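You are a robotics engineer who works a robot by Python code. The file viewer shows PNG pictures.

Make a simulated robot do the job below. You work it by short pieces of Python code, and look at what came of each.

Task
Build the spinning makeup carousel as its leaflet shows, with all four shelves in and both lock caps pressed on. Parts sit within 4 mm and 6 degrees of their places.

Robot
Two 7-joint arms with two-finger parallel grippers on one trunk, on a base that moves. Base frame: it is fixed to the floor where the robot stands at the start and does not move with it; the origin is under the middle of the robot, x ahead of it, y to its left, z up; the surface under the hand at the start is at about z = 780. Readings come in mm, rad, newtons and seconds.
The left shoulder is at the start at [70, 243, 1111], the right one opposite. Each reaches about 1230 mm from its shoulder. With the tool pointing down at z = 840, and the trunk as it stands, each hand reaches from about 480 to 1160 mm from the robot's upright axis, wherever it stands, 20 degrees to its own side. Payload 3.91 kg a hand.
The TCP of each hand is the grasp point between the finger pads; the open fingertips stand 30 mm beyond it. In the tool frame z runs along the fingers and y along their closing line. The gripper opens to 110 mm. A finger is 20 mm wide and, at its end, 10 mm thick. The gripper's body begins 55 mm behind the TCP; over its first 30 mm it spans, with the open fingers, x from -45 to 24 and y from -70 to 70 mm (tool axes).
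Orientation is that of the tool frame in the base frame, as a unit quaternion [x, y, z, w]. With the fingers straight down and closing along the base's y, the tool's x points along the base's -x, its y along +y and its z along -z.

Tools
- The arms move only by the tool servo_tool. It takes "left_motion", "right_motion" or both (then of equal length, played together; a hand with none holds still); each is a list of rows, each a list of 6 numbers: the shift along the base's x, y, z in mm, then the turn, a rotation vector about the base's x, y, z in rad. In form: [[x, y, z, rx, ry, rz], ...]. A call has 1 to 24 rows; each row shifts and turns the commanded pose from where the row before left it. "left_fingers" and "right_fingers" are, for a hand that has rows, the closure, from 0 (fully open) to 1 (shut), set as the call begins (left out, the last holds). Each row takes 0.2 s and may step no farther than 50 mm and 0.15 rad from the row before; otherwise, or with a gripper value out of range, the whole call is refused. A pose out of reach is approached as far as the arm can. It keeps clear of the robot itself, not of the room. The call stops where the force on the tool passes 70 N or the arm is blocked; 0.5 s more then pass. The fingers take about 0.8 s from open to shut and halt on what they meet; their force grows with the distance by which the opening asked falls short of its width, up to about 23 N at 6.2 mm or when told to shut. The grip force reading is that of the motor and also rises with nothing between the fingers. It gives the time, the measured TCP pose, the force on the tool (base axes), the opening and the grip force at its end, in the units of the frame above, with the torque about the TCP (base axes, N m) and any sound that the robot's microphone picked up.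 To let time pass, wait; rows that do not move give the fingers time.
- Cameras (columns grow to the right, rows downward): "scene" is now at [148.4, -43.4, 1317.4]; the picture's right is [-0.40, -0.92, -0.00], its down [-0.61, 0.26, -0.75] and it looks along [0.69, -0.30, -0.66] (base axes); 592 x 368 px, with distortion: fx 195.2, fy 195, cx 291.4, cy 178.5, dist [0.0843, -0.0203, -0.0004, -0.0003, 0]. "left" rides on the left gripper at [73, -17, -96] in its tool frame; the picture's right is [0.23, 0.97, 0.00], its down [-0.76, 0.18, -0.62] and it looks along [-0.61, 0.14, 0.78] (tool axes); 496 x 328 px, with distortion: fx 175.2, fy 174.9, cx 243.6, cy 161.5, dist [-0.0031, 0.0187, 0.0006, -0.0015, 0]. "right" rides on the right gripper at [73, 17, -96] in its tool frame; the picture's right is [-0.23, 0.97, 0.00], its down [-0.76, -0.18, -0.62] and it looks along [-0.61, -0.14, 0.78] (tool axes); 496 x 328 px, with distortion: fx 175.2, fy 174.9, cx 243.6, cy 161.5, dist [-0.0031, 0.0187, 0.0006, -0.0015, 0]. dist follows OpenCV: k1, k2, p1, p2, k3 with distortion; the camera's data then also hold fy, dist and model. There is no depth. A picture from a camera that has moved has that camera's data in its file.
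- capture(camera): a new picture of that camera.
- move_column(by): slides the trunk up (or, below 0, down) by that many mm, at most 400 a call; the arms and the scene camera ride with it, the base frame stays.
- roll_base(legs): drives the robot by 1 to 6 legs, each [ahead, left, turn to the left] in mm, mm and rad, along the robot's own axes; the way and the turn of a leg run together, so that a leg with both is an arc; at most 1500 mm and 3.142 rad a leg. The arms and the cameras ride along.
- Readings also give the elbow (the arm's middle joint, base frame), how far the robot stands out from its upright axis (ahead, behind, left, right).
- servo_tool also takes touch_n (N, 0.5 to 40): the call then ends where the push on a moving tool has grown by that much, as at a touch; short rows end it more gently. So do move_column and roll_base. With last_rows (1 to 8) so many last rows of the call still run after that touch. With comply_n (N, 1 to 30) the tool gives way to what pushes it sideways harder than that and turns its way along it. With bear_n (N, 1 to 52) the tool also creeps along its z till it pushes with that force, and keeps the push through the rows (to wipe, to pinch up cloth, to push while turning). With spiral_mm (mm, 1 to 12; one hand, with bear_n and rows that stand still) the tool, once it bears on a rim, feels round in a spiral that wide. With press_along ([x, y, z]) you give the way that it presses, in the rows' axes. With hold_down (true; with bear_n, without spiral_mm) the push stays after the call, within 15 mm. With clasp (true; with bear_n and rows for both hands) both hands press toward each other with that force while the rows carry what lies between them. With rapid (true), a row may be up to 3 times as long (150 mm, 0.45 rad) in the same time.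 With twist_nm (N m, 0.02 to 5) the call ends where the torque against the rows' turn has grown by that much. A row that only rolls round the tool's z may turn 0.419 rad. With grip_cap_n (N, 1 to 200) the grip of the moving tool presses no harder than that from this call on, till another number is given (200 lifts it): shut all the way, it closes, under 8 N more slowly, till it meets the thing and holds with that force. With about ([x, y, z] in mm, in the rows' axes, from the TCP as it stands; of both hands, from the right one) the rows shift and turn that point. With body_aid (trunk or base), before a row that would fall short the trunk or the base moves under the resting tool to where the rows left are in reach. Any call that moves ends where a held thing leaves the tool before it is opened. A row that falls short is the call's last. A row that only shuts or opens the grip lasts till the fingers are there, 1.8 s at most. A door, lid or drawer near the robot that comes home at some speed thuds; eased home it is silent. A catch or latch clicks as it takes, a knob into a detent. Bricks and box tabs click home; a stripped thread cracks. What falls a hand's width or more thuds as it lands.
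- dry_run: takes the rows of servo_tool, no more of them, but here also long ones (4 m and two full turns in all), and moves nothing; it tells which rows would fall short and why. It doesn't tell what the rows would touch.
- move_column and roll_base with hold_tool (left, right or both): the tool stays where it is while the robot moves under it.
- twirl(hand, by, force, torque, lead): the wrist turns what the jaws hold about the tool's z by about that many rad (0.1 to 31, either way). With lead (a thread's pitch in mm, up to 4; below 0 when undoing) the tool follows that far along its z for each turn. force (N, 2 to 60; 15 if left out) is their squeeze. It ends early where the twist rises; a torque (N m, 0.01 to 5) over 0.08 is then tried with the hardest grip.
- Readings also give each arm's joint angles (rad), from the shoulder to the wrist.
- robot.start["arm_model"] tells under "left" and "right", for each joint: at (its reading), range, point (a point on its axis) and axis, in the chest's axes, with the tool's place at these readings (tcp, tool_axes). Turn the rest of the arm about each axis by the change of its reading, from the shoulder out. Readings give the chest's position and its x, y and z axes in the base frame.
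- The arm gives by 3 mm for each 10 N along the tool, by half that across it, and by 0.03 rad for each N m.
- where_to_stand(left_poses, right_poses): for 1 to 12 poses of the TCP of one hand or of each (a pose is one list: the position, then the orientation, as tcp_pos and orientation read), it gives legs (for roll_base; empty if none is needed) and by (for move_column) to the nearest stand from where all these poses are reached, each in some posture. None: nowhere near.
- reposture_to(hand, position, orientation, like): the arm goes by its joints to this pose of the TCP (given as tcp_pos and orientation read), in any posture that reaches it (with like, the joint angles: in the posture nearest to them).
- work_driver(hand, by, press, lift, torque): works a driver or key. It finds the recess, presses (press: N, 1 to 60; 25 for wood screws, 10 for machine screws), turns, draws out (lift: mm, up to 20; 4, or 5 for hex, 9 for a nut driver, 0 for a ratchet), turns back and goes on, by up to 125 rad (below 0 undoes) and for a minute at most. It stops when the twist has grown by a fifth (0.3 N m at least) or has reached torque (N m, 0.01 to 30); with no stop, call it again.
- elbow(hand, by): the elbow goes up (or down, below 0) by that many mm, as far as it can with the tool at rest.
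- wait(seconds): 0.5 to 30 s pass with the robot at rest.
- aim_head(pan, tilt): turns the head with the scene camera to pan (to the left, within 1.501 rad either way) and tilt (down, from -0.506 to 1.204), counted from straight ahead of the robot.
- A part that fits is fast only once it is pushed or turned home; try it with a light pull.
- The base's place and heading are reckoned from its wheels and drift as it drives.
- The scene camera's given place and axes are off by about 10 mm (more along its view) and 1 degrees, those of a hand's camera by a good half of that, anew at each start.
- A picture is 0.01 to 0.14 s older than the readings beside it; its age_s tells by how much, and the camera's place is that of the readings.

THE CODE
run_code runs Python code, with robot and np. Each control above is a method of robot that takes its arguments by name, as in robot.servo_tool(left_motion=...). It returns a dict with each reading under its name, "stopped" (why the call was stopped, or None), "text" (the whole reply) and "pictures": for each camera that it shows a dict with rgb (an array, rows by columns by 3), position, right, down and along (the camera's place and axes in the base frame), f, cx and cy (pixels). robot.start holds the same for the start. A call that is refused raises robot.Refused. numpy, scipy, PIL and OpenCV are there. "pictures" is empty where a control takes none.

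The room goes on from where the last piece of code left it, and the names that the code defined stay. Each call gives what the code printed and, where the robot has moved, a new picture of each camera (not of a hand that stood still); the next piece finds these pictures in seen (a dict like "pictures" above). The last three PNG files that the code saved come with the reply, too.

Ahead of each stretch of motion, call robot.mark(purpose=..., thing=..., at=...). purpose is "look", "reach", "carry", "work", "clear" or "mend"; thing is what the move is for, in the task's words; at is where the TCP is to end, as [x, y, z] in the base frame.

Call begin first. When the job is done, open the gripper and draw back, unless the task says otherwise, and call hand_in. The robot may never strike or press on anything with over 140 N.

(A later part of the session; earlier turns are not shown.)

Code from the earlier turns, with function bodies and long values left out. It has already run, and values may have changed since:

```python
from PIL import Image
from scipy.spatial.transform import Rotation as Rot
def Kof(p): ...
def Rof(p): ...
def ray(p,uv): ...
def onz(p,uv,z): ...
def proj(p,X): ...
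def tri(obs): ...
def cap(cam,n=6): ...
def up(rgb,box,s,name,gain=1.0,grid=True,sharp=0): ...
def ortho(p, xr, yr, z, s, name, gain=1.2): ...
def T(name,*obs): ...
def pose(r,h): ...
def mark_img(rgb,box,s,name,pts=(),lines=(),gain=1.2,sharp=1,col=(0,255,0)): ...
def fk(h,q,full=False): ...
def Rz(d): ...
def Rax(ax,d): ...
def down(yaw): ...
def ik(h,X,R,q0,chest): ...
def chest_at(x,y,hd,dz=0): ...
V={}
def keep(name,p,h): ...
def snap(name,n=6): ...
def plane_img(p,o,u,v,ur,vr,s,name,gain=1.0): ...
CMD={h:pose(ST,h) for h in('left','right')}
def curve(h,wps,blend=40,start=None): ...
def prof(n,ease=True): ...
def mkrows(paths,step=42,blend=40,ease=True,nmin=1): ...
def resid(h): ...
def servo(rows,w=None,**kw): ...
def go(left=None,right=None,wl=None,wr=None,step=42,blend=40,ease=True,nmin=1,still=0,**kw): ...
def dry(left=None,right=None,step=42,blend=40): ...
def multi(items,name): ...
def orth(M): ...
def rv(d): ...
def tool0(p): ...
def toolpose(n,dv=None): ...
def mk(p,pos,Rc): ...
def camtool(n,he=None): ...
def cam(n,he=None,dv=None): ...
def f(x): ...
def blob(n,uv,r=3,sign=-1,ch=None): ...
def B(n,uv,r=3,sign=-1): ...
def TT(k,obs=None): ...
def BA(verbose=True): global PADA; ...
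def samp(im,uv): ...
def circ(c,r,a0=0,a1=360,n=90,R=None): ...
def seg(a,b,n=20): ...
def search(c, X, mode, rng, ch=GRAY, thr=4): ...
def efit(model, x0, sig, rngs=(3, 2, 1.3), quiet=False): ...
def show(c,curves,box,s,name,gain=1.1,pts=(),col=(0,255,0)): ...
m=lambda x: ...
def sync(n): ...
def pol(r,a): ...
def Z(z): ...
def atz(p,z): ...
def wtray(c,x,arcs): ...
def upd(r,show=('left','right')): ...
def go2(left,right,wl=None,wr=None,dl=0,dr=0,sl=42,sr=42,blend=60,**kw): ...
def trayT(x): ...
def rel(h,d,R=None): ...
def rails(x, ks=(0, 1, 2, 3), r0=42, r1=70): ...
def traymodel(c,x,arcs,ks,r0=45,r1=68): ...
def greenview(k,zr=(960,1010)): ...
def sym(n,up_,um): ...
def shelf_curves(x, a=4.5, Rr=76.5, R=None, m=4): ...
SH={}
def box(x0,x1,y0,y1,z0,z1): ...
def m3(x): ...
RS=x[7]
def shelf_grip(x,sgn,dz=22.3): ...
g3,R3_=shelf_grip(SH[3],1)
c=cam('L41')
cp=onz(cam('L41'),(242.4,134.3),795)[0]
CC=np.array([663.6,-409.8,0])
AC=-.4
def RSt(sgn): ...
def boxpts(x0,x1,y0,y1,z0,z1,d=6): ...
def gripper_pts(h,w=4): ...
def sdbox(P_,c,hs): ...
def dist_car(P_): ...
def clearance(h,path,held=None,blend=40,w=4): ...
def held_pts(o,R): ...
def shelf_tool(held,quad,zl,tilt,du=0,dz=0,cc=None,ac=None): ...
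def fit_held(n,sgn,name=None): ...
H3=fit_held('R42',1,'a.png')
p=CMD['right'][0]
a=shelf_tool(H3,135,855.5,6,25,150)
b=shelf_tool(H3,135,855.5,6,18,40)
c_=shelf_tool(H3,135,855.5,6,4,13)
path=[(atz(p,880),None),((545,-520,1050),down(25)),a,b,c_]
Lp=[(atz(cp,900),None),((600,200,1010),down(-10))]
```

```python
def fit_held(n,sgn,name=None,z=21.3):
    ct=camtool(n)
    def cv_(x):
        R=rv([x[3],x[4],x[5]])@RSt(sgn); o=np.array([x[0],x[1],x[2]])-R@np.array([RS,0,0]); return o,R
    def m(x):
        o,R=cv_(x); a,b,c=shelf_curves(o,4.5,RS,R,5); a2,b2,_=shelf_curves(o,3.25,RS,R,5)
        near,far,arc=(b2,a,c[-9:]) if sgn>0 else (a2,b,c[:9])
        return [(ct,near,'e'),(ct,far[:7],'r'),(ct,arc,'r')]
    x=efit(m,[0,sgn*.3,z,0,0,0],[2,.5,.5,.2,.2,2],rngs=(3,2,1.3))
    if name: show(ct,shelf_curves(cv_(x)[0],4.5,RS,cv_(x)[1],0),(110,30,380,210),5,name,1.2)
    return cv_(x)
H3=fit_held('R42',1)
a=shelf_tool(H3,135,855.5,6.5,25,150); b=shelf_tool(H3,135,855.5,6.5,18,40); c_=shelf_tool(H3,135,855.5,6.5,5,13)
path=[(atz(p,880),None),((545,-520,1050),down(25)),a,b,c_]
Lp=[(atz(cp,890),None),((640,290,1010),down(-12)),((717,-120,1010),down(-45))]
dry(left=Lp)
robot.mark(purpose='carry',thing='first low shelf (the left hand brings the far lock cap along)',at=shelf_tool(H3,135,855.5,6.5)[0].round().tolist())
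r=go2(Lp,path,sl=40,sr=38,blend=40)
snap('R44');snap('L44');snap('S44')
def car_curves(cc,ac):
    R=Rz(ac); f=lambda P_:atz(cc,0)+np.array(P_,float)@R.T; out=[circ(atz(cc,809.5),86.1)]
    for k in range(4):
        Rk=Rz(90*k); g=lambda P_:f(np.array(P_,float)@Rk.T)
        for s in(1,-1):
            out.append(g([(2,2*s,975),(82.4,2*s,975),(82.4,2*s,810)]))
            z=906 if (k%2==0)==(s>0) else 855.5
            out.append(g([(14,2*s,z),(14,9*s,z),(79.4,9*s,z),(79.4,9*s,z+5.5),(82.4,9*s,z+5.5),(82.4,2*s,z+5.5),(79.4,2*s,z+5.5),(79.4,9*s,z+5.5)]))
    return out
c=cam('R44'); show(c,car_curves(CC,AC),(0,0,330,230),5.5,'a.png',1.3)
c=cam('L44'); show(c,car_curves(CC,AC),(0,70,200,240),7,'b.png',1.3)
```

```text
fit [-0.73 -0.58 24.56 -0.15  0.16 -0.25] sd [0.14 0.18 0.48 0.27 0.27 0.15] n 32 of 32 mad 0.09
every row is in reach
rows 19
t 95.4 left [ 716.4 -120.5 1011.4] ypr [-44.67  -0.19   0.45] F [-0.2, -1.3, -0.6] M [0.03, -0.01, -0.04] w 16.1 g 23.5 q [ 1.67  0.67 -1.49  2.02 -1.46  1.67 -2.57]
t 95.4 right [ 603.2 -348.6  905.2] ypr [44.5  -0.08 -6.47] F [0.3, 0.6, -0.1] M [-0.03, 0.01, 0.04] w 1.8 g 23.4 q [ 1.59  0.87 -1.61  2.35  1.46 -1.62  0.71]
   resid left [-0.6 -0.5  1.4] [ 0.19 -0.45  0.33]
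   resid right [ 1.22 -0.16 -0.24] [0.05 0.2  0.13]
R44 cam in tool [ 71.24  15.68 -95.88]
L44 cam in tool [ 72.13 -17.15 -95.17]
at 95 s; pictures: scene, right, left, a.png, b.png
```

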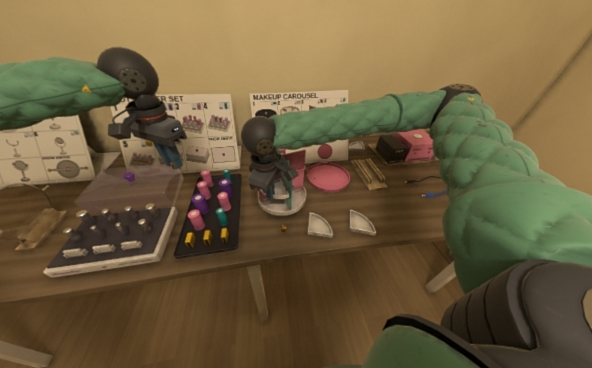

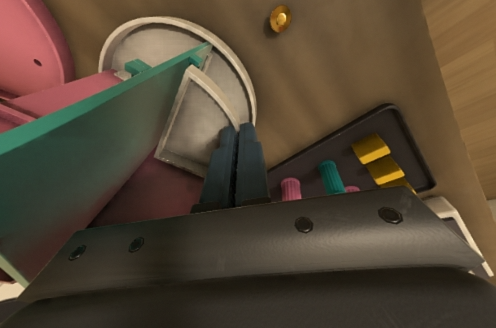

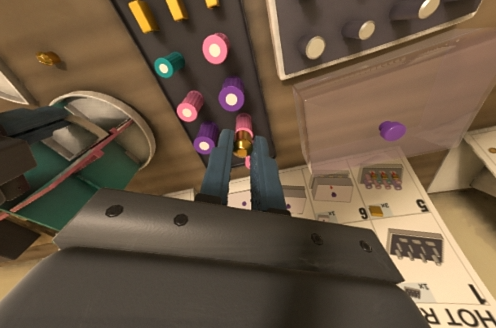

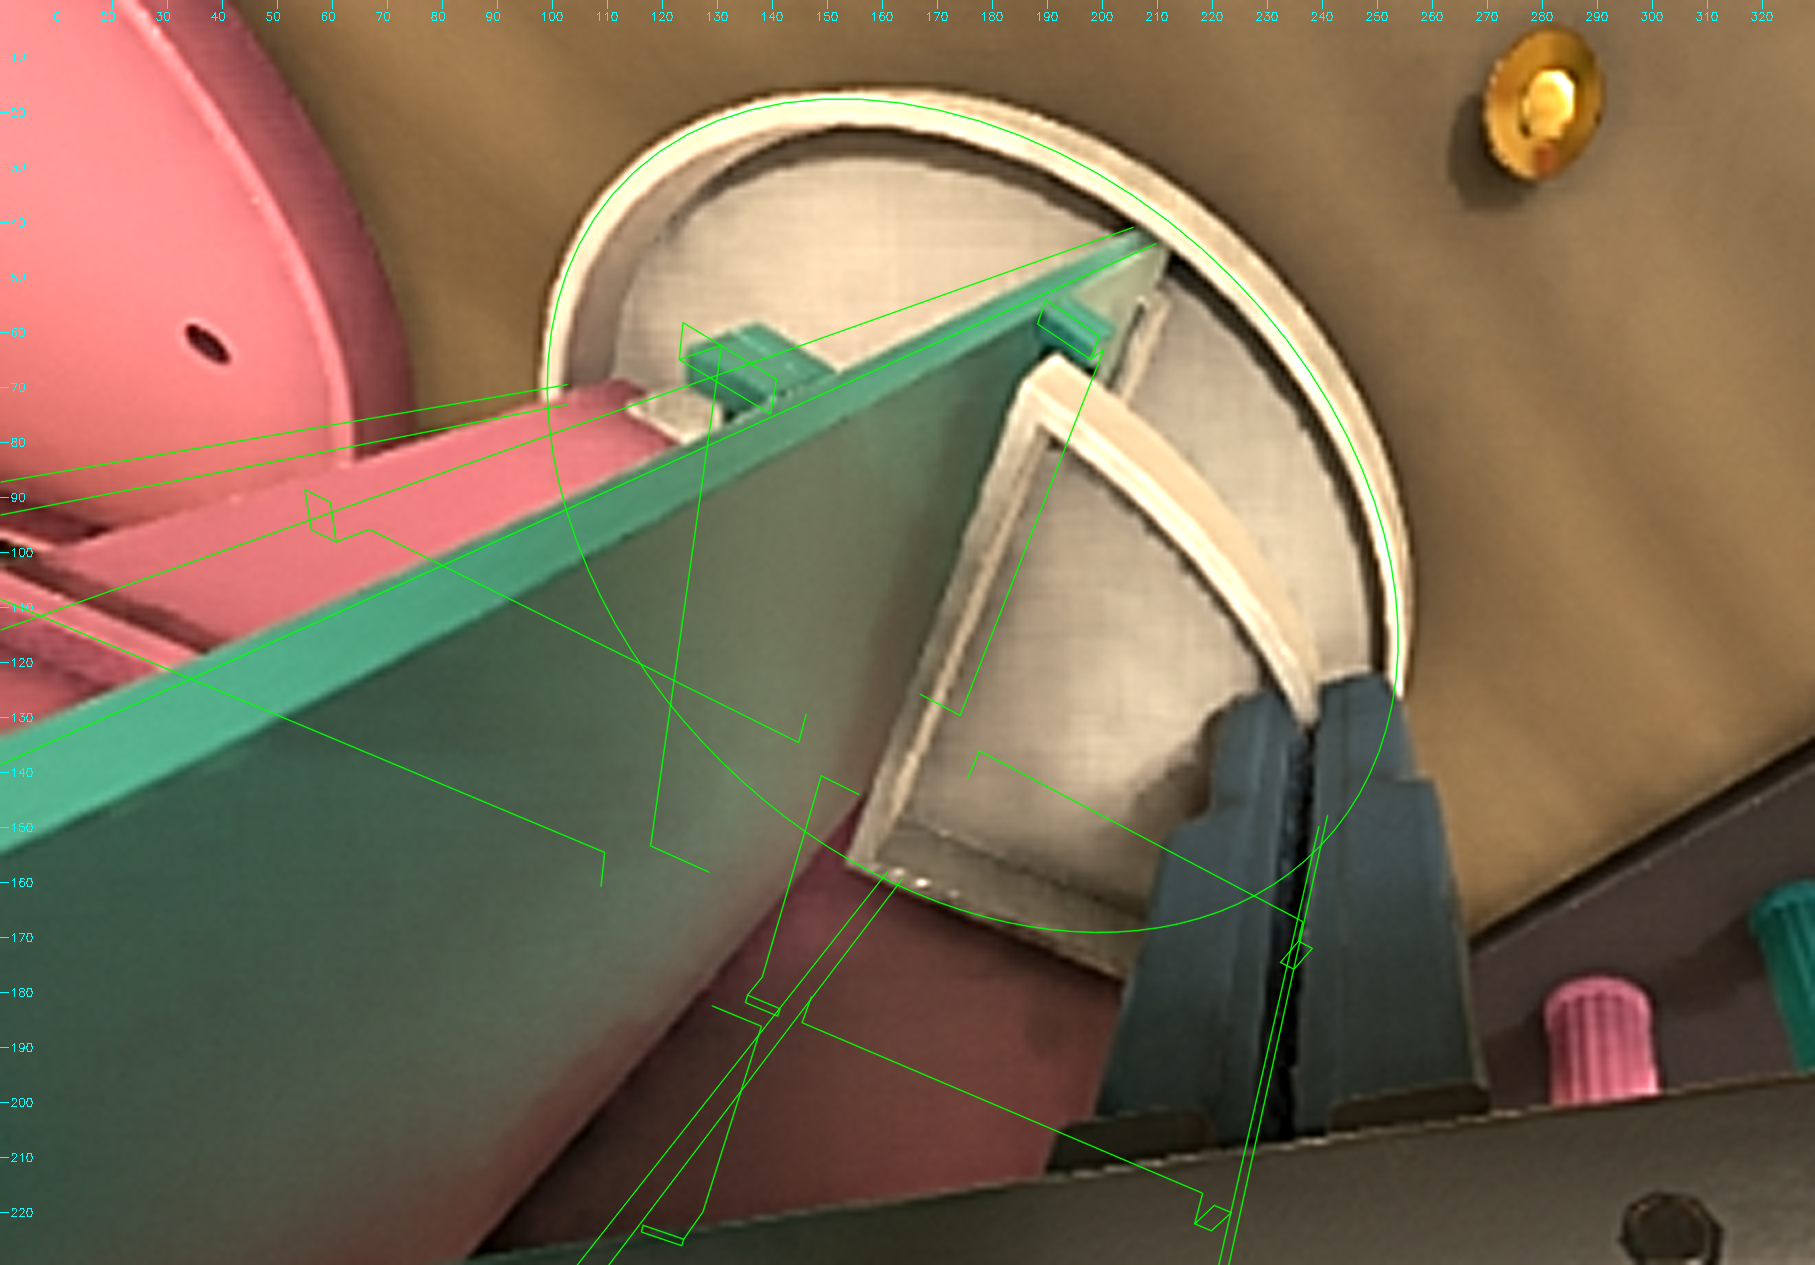

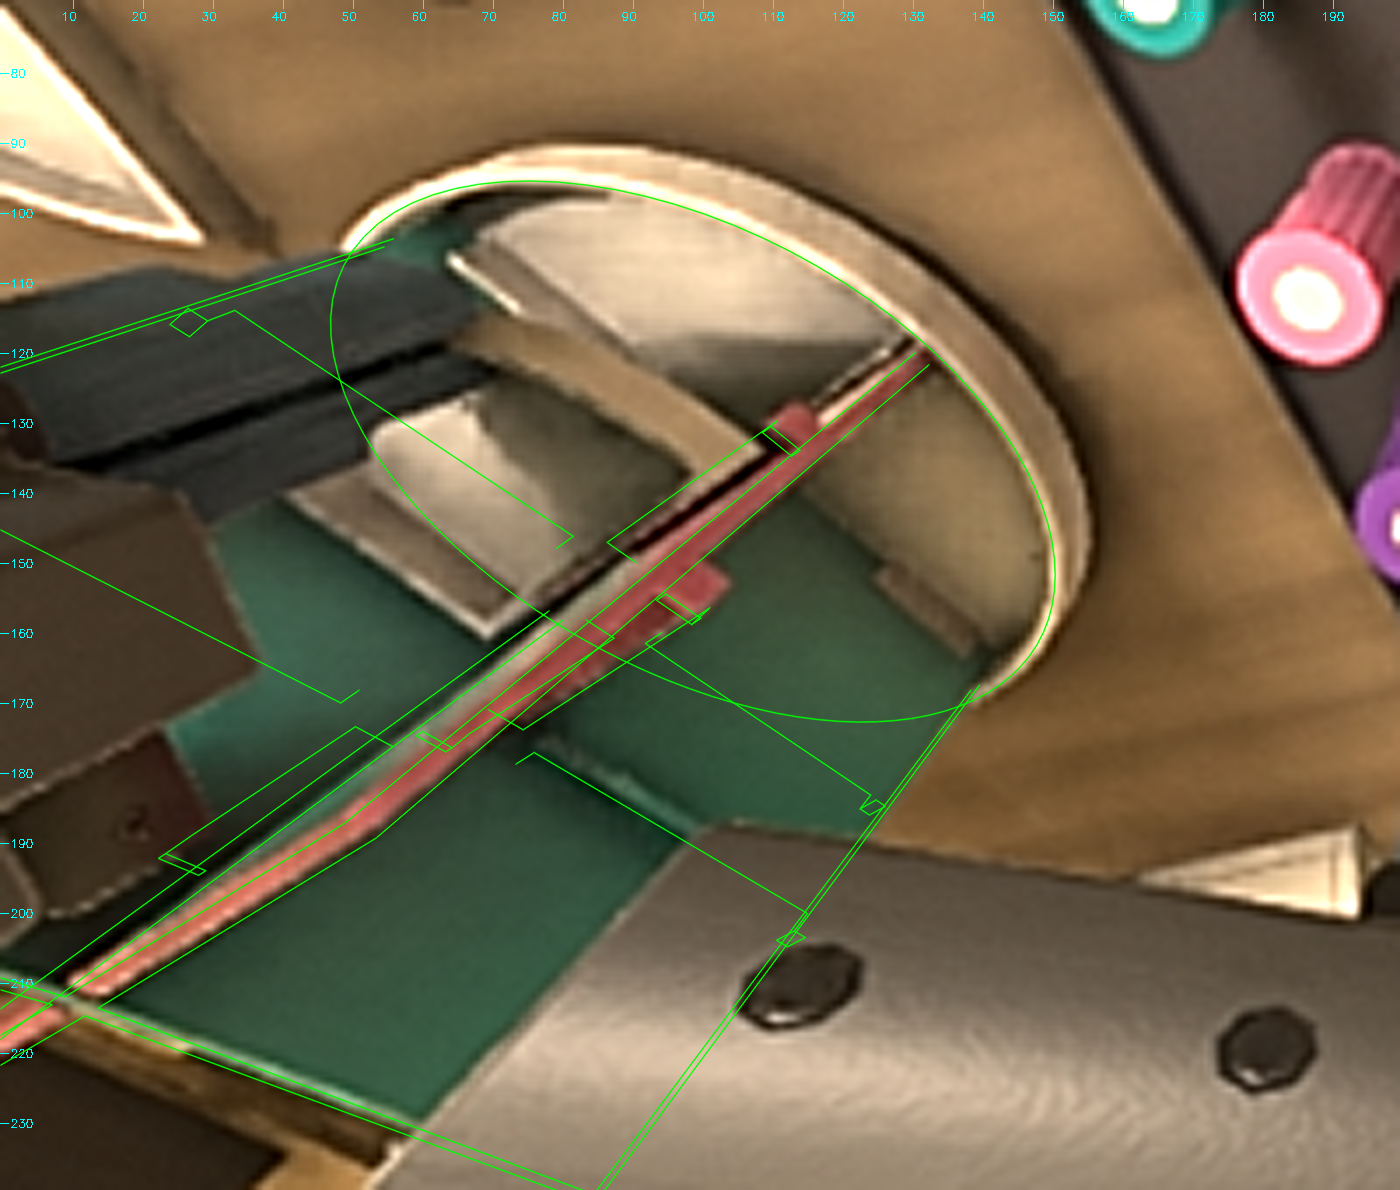

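```python
def held_model(ct,o,R,sgn,Ro,bottom=True):
    a,b,c=shelf_curves(o,3.0,Ro,R,6); ci=shelf_curves(o,3.0,Ro-2.6,R,10)[2]
    near,far,arc,ari=(b,a,c[-9:],ci[-8:]) if sgn>0 else (a,b,c[:9],ci[:8])
    return [(ct,near,'e'),(ct,far[:7],'e'),(ct,arc-15*R[:,2],'e'),(ct,ari,'e')]
ct=camtool('R42')
def m(x):
    R=rv([0,0,x[3]])@RSt(1); return held_model(ct,x[:3],R,1,x[4])
x=efit(m,[0,-77,21.3,0,78.5],[2,2,.05,2,2],rngs=(2.5,1.5,1.2)); RO=x[4]; H3=(x[:3],rv([0,0,x[3]])@RSt(1))
a1=show(ct,[k[1] for k in m(x)],(140,50,260,190),7,'a.png',1.2)
a2=show(camtool('R44'),[k[1] for k in m(x)],(140,50,260,190),7,'a.png',1.2)
Image.fromarray(np.hstack([a1,a2])).save('a.png')
c=cam('R44')
def carfit(c,arcs,edges,x0=None,sig=(3,3,1,3,.3,.3)):
    # edges: (arm angle, side, z0, z1): upright outer edges of a panel
    def m(x):
        R=Rz(x[3]); Rl=rv([x[4],x[5],0])@R; o=atz(x,x[2]-13)
        return [(c,circ(x[:3],86.1,a,b,40),'r') for a,b in arcs]+[(c,o+seg((82.4,2*s,z0-796.5),(82.4,2*s,z1-796.5),20)@(Rl@Rz(k)).T,'e') for k,s,z0,z1 in edges]
    x=efit(m,np.r_[CC[:2],809.5,AC,0,0] if x0 is None else x0,sig,rngs=(3.5,2.5,1.5,1.2)); return x,[k[1] for k in m(x)]
xc,cv=carfit(c,[(120,150),(215,260)],[(180,1,815,880),(180,1,915,935),(180,-1,865,935),(270,-1,815,860)])
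show(c,cv,(0,0,330,230),5,'b.png',1.3)
multi([('L43',(215,115,275,170),14,1.5),('L44',(215,115,275,170),14,1.5)],'c.png')
```

```text
fit [  0.91 -74.76  21.3   -0.27  76.66] sd [0.15 0.11 0.05 0.14 0.14] n 40 of 40 mad 0.07
fit [ 664.33 -409.81  810.52   -0.24    1.21    2.4 ] sd [0.06 0.08 0.25 0.04 0.26 0.33] n 159 of 160 mad 0.2
at 95 s; pictures: a.png, b.png, c.png
```

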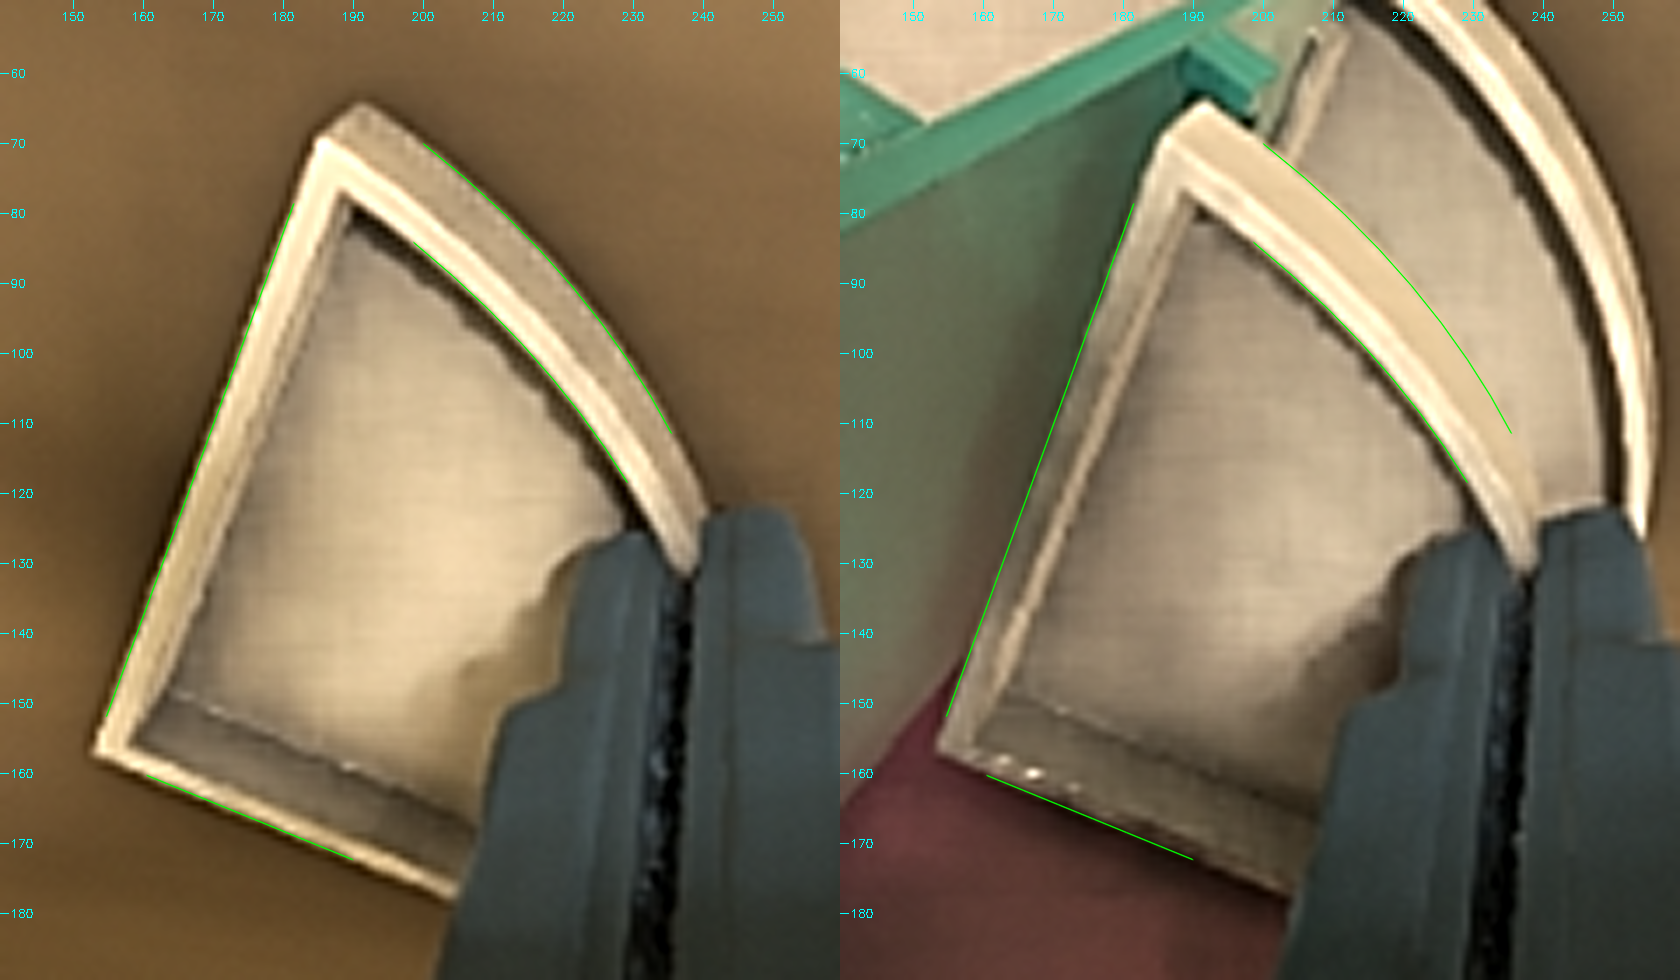

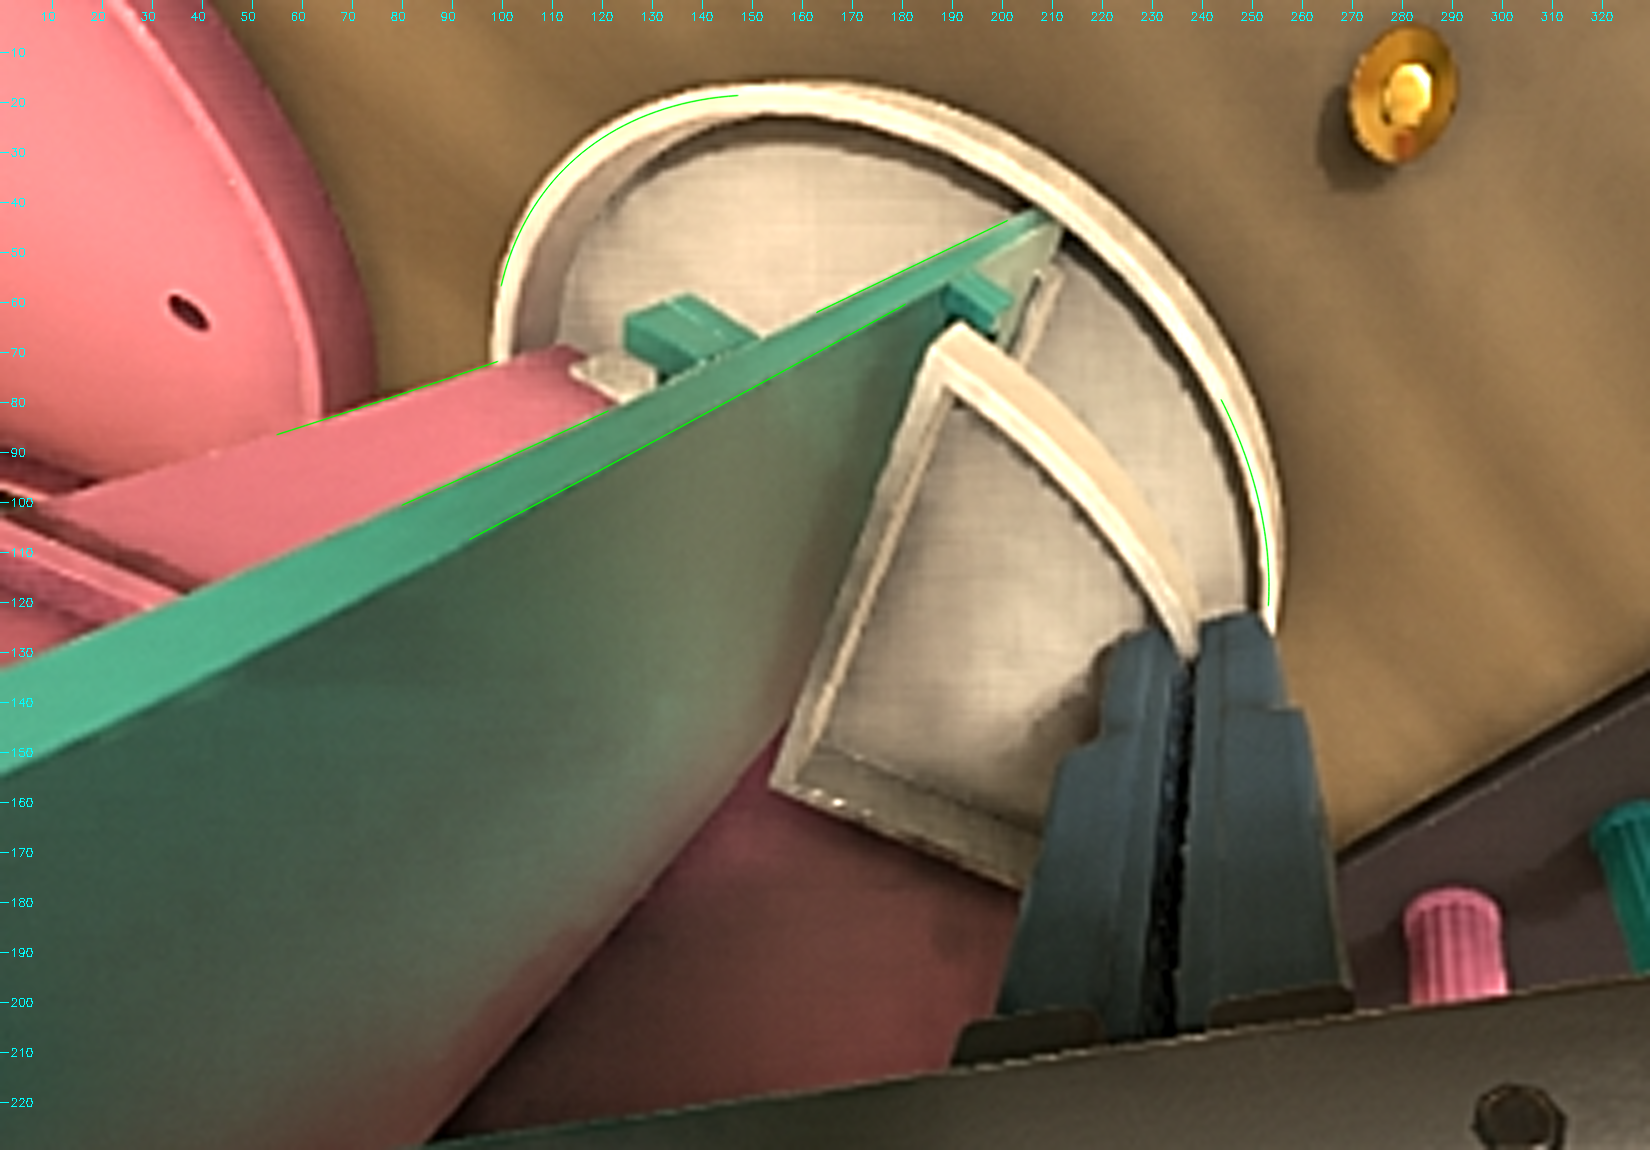

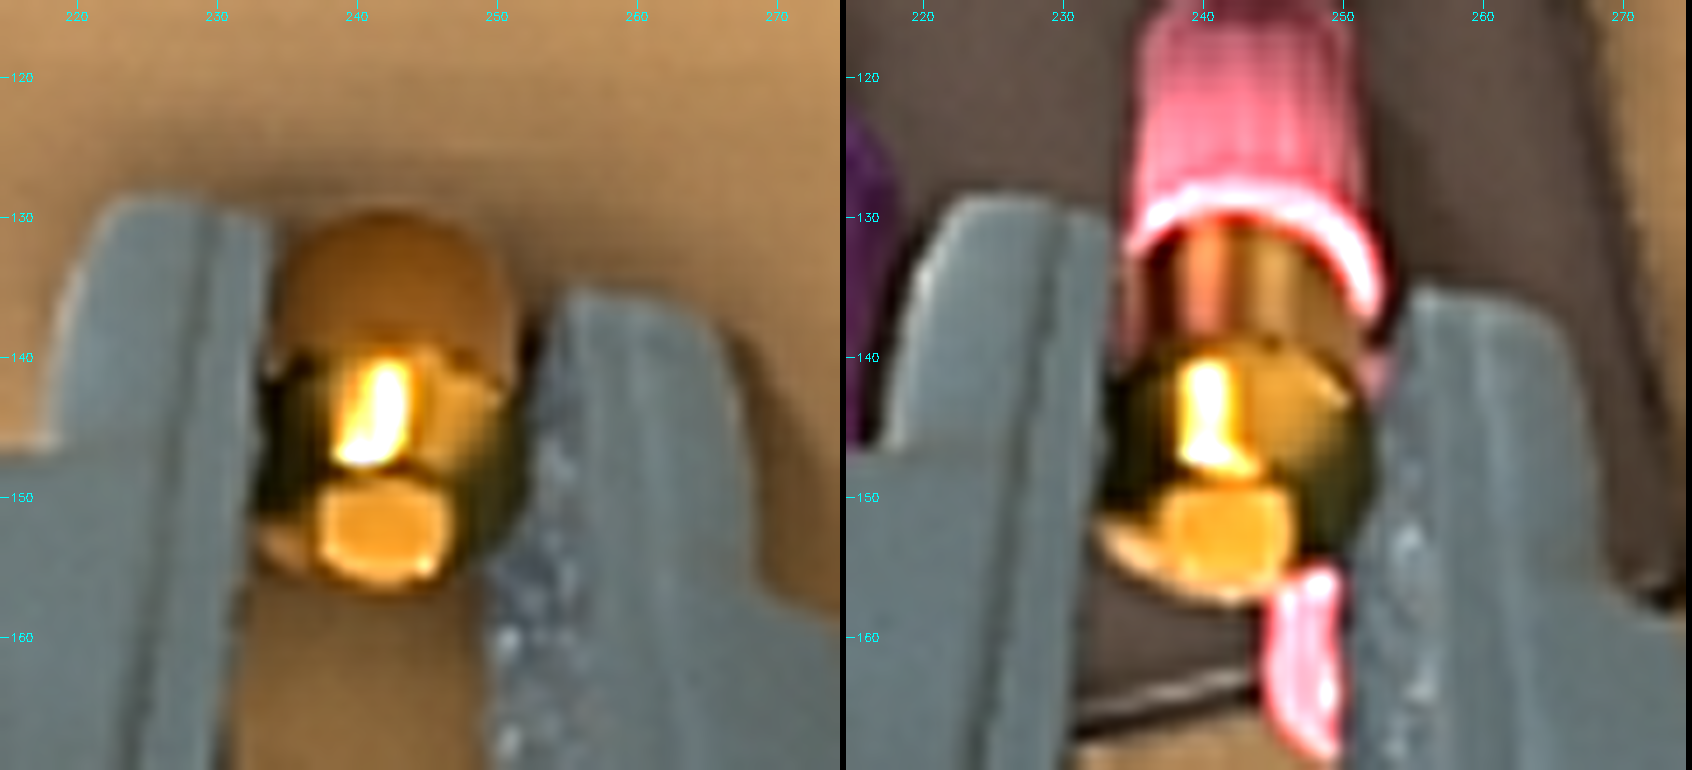

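```python
def carfit(c,arcs,edges,crease=None,x0=None,sig=(3,3,1,3),extra=None):
    def m(x):
        R=Rz(x[3]); o=atz(x,x[2]-809.5)
        out=[(c,circ(x[:3],86.1,a,b,30),'r') for a,b in arcs]+[(c,o+seg((82.4,2*s,z0),(82.4,2*s,z1),20)@(R@Rz(k)).T,'e') for k,s,z0,z1 in edges]
        if crease: out.append((c,o+seg((2.83,0,crease[1]),(2.83,0,crease[2]),30)@(R@Rz(crease[0])).T,'e'))
        if extra: out+=[(c,o+X@R.T,md) for X,md in extra]
        return out
    x=efit(m,np.r_[CC[:2],809.5,AC] if x0 is None else x0,sig,rngs=(3.5,2.5,1.5,1.2)); return x,[k[1] for k in m(x)]
xc,cv=carfit(c,[(120,150),(215,260)],[(180,1,815,880),(180,-1,865,900)],(135,885,930))
def stops(x,quad,z):
    out=[]
    for k,s in((quad-45,1),(quad+45,-1)):
        out.append(atz(x,x[2]-809.5)+np.array([(14,2*s,z),(14,9*s,z),(79.4,9*s,z),(79.4,9*s,z+5.5),(82.4,9*s,z+5.5),(82.4,2*s,z+5.5),(79.4,2*s,z+5.5),(79.4,9*s,z+5.5)])@Rz(x[3]+k).T)
    return out
show(c,cv+stops(xc,135,855.5)+stops(xc,225,906),(80,20,260,200),8,'b.png',1.3)
def shelf_rel(n,held,xc,quad):
    t,R=toolpose(n); o=t+R@held[0]; Rs=R@held[1]; L=np.sqrt(RO**2-9)
    P_=np.array([(3,3,-15),(L,3,-15),(3,L,-15)])@Rz(-45).T@Rs.T+o
    print('corner, end1, end2 (bottom) in quadrant axes\n',(P_-atz(xc,xc[2]-809.5))@Rz(quad+xc[3]-45))
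shelf_rel('R44',H3,xc,135)
tg=shelf_tool(H3,135,855.5,6.5,0.3,0,xc[:3],xc[3]); print(tg[0]-toolpose('R44')[0],np.degrees(Rot.from_matrix(tg[1]@toolpose('R44')[1].T).as_rotvec()))
```

```text
fit [ 664.74 -408.67  813.31    0.19] sd [0.09 0.05 0.28 0.05] n 116 of 130 mad 0.15
corner, end1, end2 (bottom) in quadrant axes
 [[  6.58   9.12 873.33]
 [ 79.94   8.23 867.48]
 [  7.    82.47 867.39]]
[  5.44  -3.76 -15.67] [-0.04  0.04  0.5 ]
at 95 s; pictures: b.png
```

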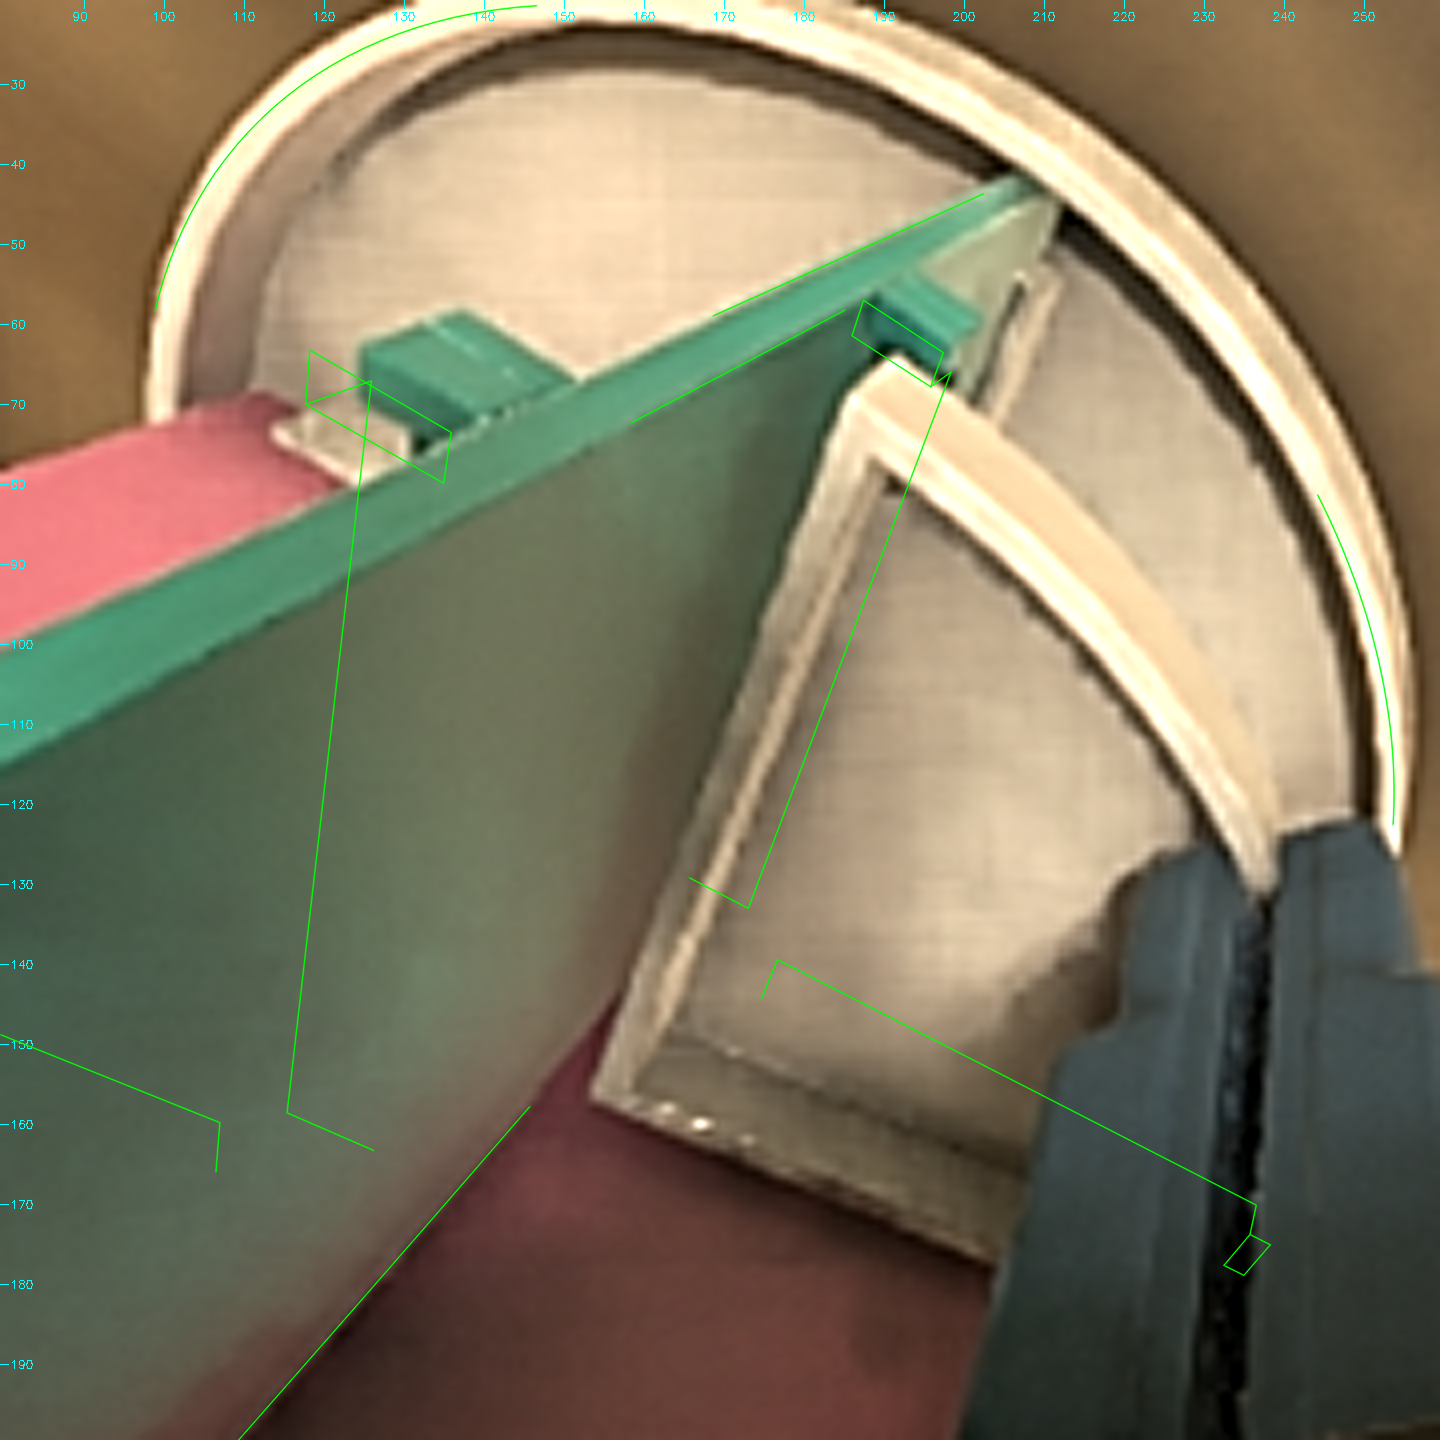

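```python
xc,cv=carfit(c,[],[(180,1,815,880),(180,-1,865,900),(270,-1,815,860)],(135,885,930),sig=(.3,.3,.01,.3),extra=[(circ((0,0,810),84.5,140,172,20),'e'),(circ((0,0,810),84.5,188,215,20),'e')])
show(c,cv+stops(xc,135,855.5)+stops(xc,225,906),(40,10,260,200),7,'b.png',1.3)
shelf_rel('R44',H3,xc,135)
tg=shelf_tool(H3,135,855.5,6.5,0.3,0,xc[:3],xc[3]); print(tg[0]-toolpose('R44')[0],np.degrees(Rot.from_matrix(tg[1]@toolpose('R44')[1].T).as_rotvec()))
```

```text
fit [ 664.55 -408.91  809.5    -0.1 ] sd [0.05 0.06 0.01 0.04] n 128 of 130 mad 0.2
corner, end1, end2 (bottom) in quadrant axes
 [[  6.78   8.96 877.13]
 [ 80.14   8.44 871.29]
 [  6.82  82.31 871.2 ]]
[  5.52  -3.72 -15.67] [-0.04  0.04  0.22]
at 95 s; pictures: b.png
```

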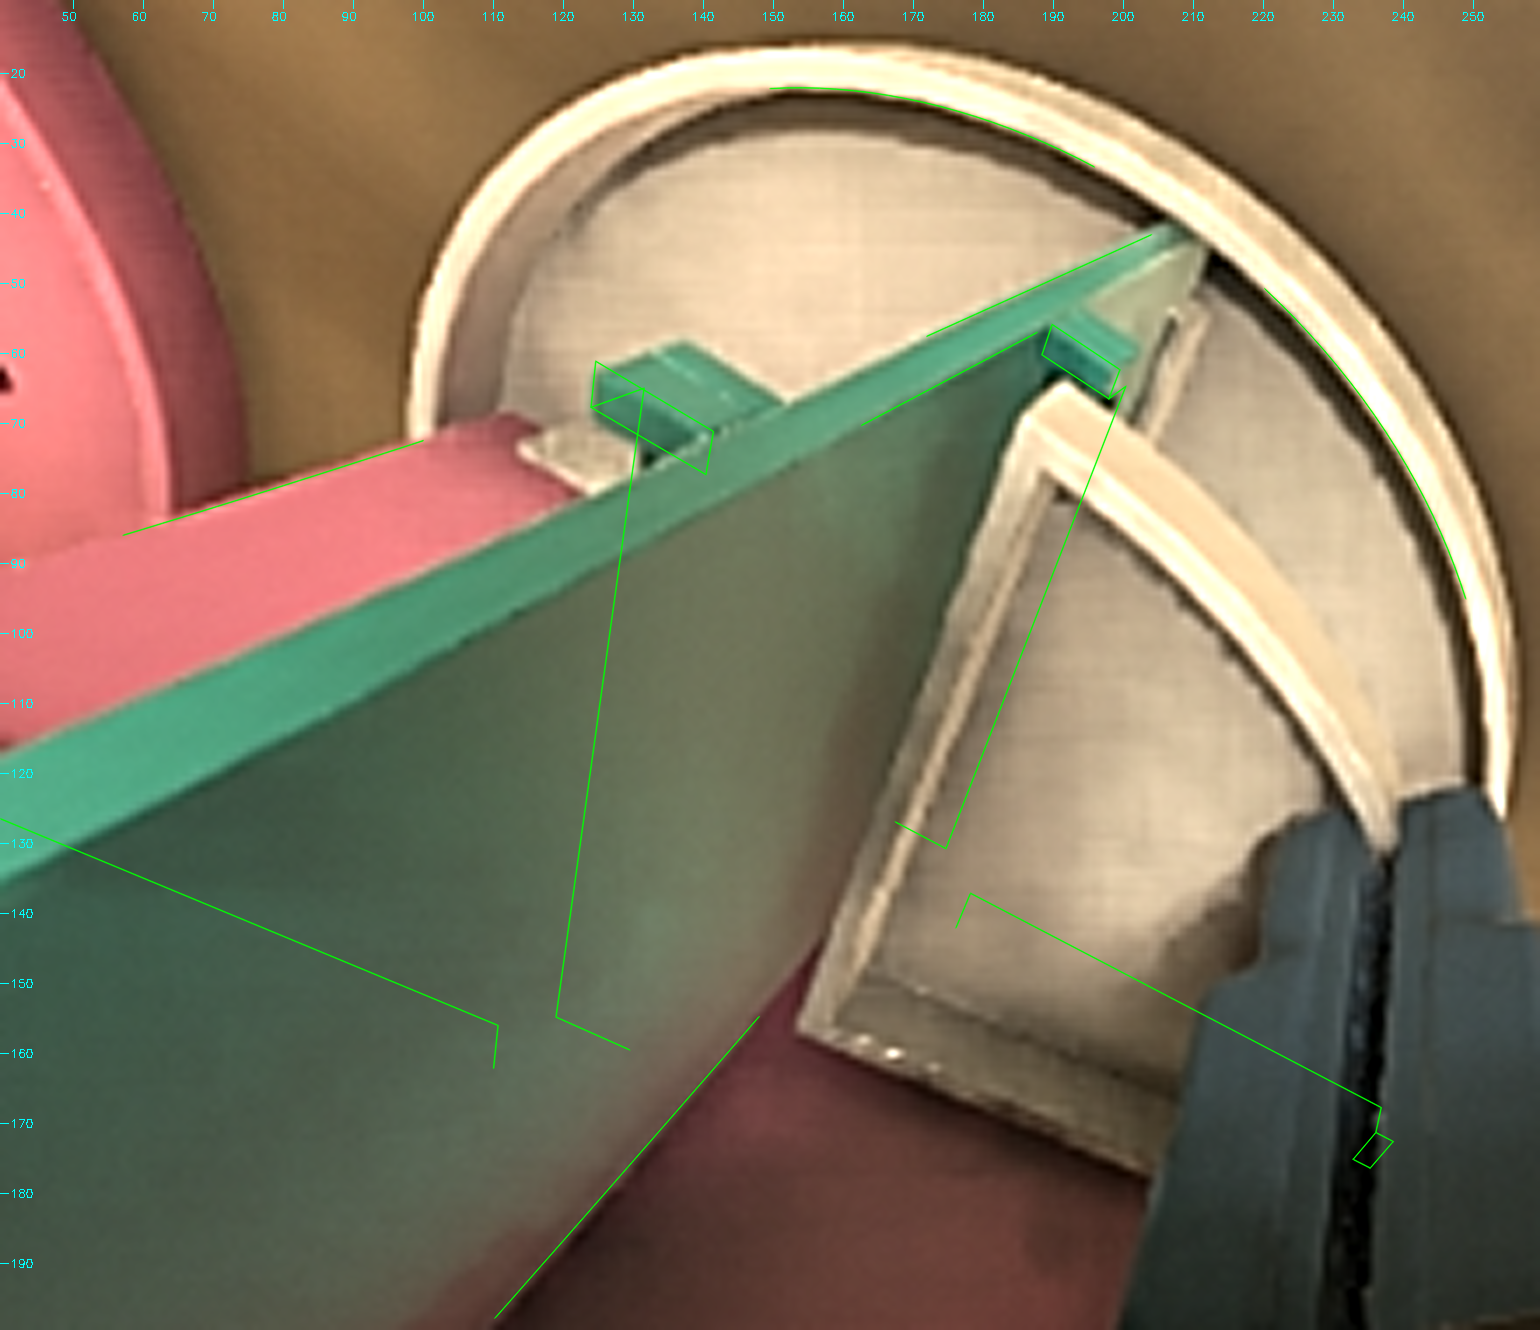

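```python
r=servo({'right':[[2.6,-1.8,-3,0,0,0]]*2+[[0,0,-2,0,0,0]]*6},touch_n=4)
snap('R45');snap('L45')
c=cam('R45')
xc,cv=carfit(c,[],[(180,1,815,880),(180,-1,875,900)],(135,890,925),sig=(.3,.3,.01,.3),extra=[(circ((0,0,810),84.5,140,172,20),'e'),(circ((0,0,810),84.5,188,215,20),'e')])
show(c,cv+stops(xc,135,855.5),(60,10,260,200),6,'b.png',1.3)
shelf_rel('R45',H3,xc,135)
up(V['L45']['rgb'],(20,90,160,190),9,'a.png',1.5,sharp=1)
```

```text
STOPPED: stopped in row 8 (right hand): the force on the tool changed by as much as was asked; the commanded pose now lies on the row's line, as far along as the tool got
t 97.4 right [ 608.2 -352.6  892.7] ypr [44.5   0.03 -6.43] F [0.2, 0.2, 0.9] M [-0.04, 0.01, 0.03] w 1.8 g 22.9 q [ 1.57  0.87 -1.62  2.34  1.44 -1.61  0.69]
   resid right [ 1.02 -0.56  5.26] [0.   0.3  0.12]
R45 cam in tool [ 70.93  16.82 -95.85]
L45 cam in tool [ 72.38 -17.29 -95.13]
fit [ 665.01 -408.06  809.5     0.27] sd [0.06 0.05 0.01 0.04] n 110 of 110 mad 0.21
corner, end1, end2 (bottom) in quadrant axes
 [[  2.56   4.68 864.51]
 [ 75.92   3.72 858.7 ]
 [  3.06  78.04 858.66]]
at 97 s; pictures: scene, right, b.png, a.png
```

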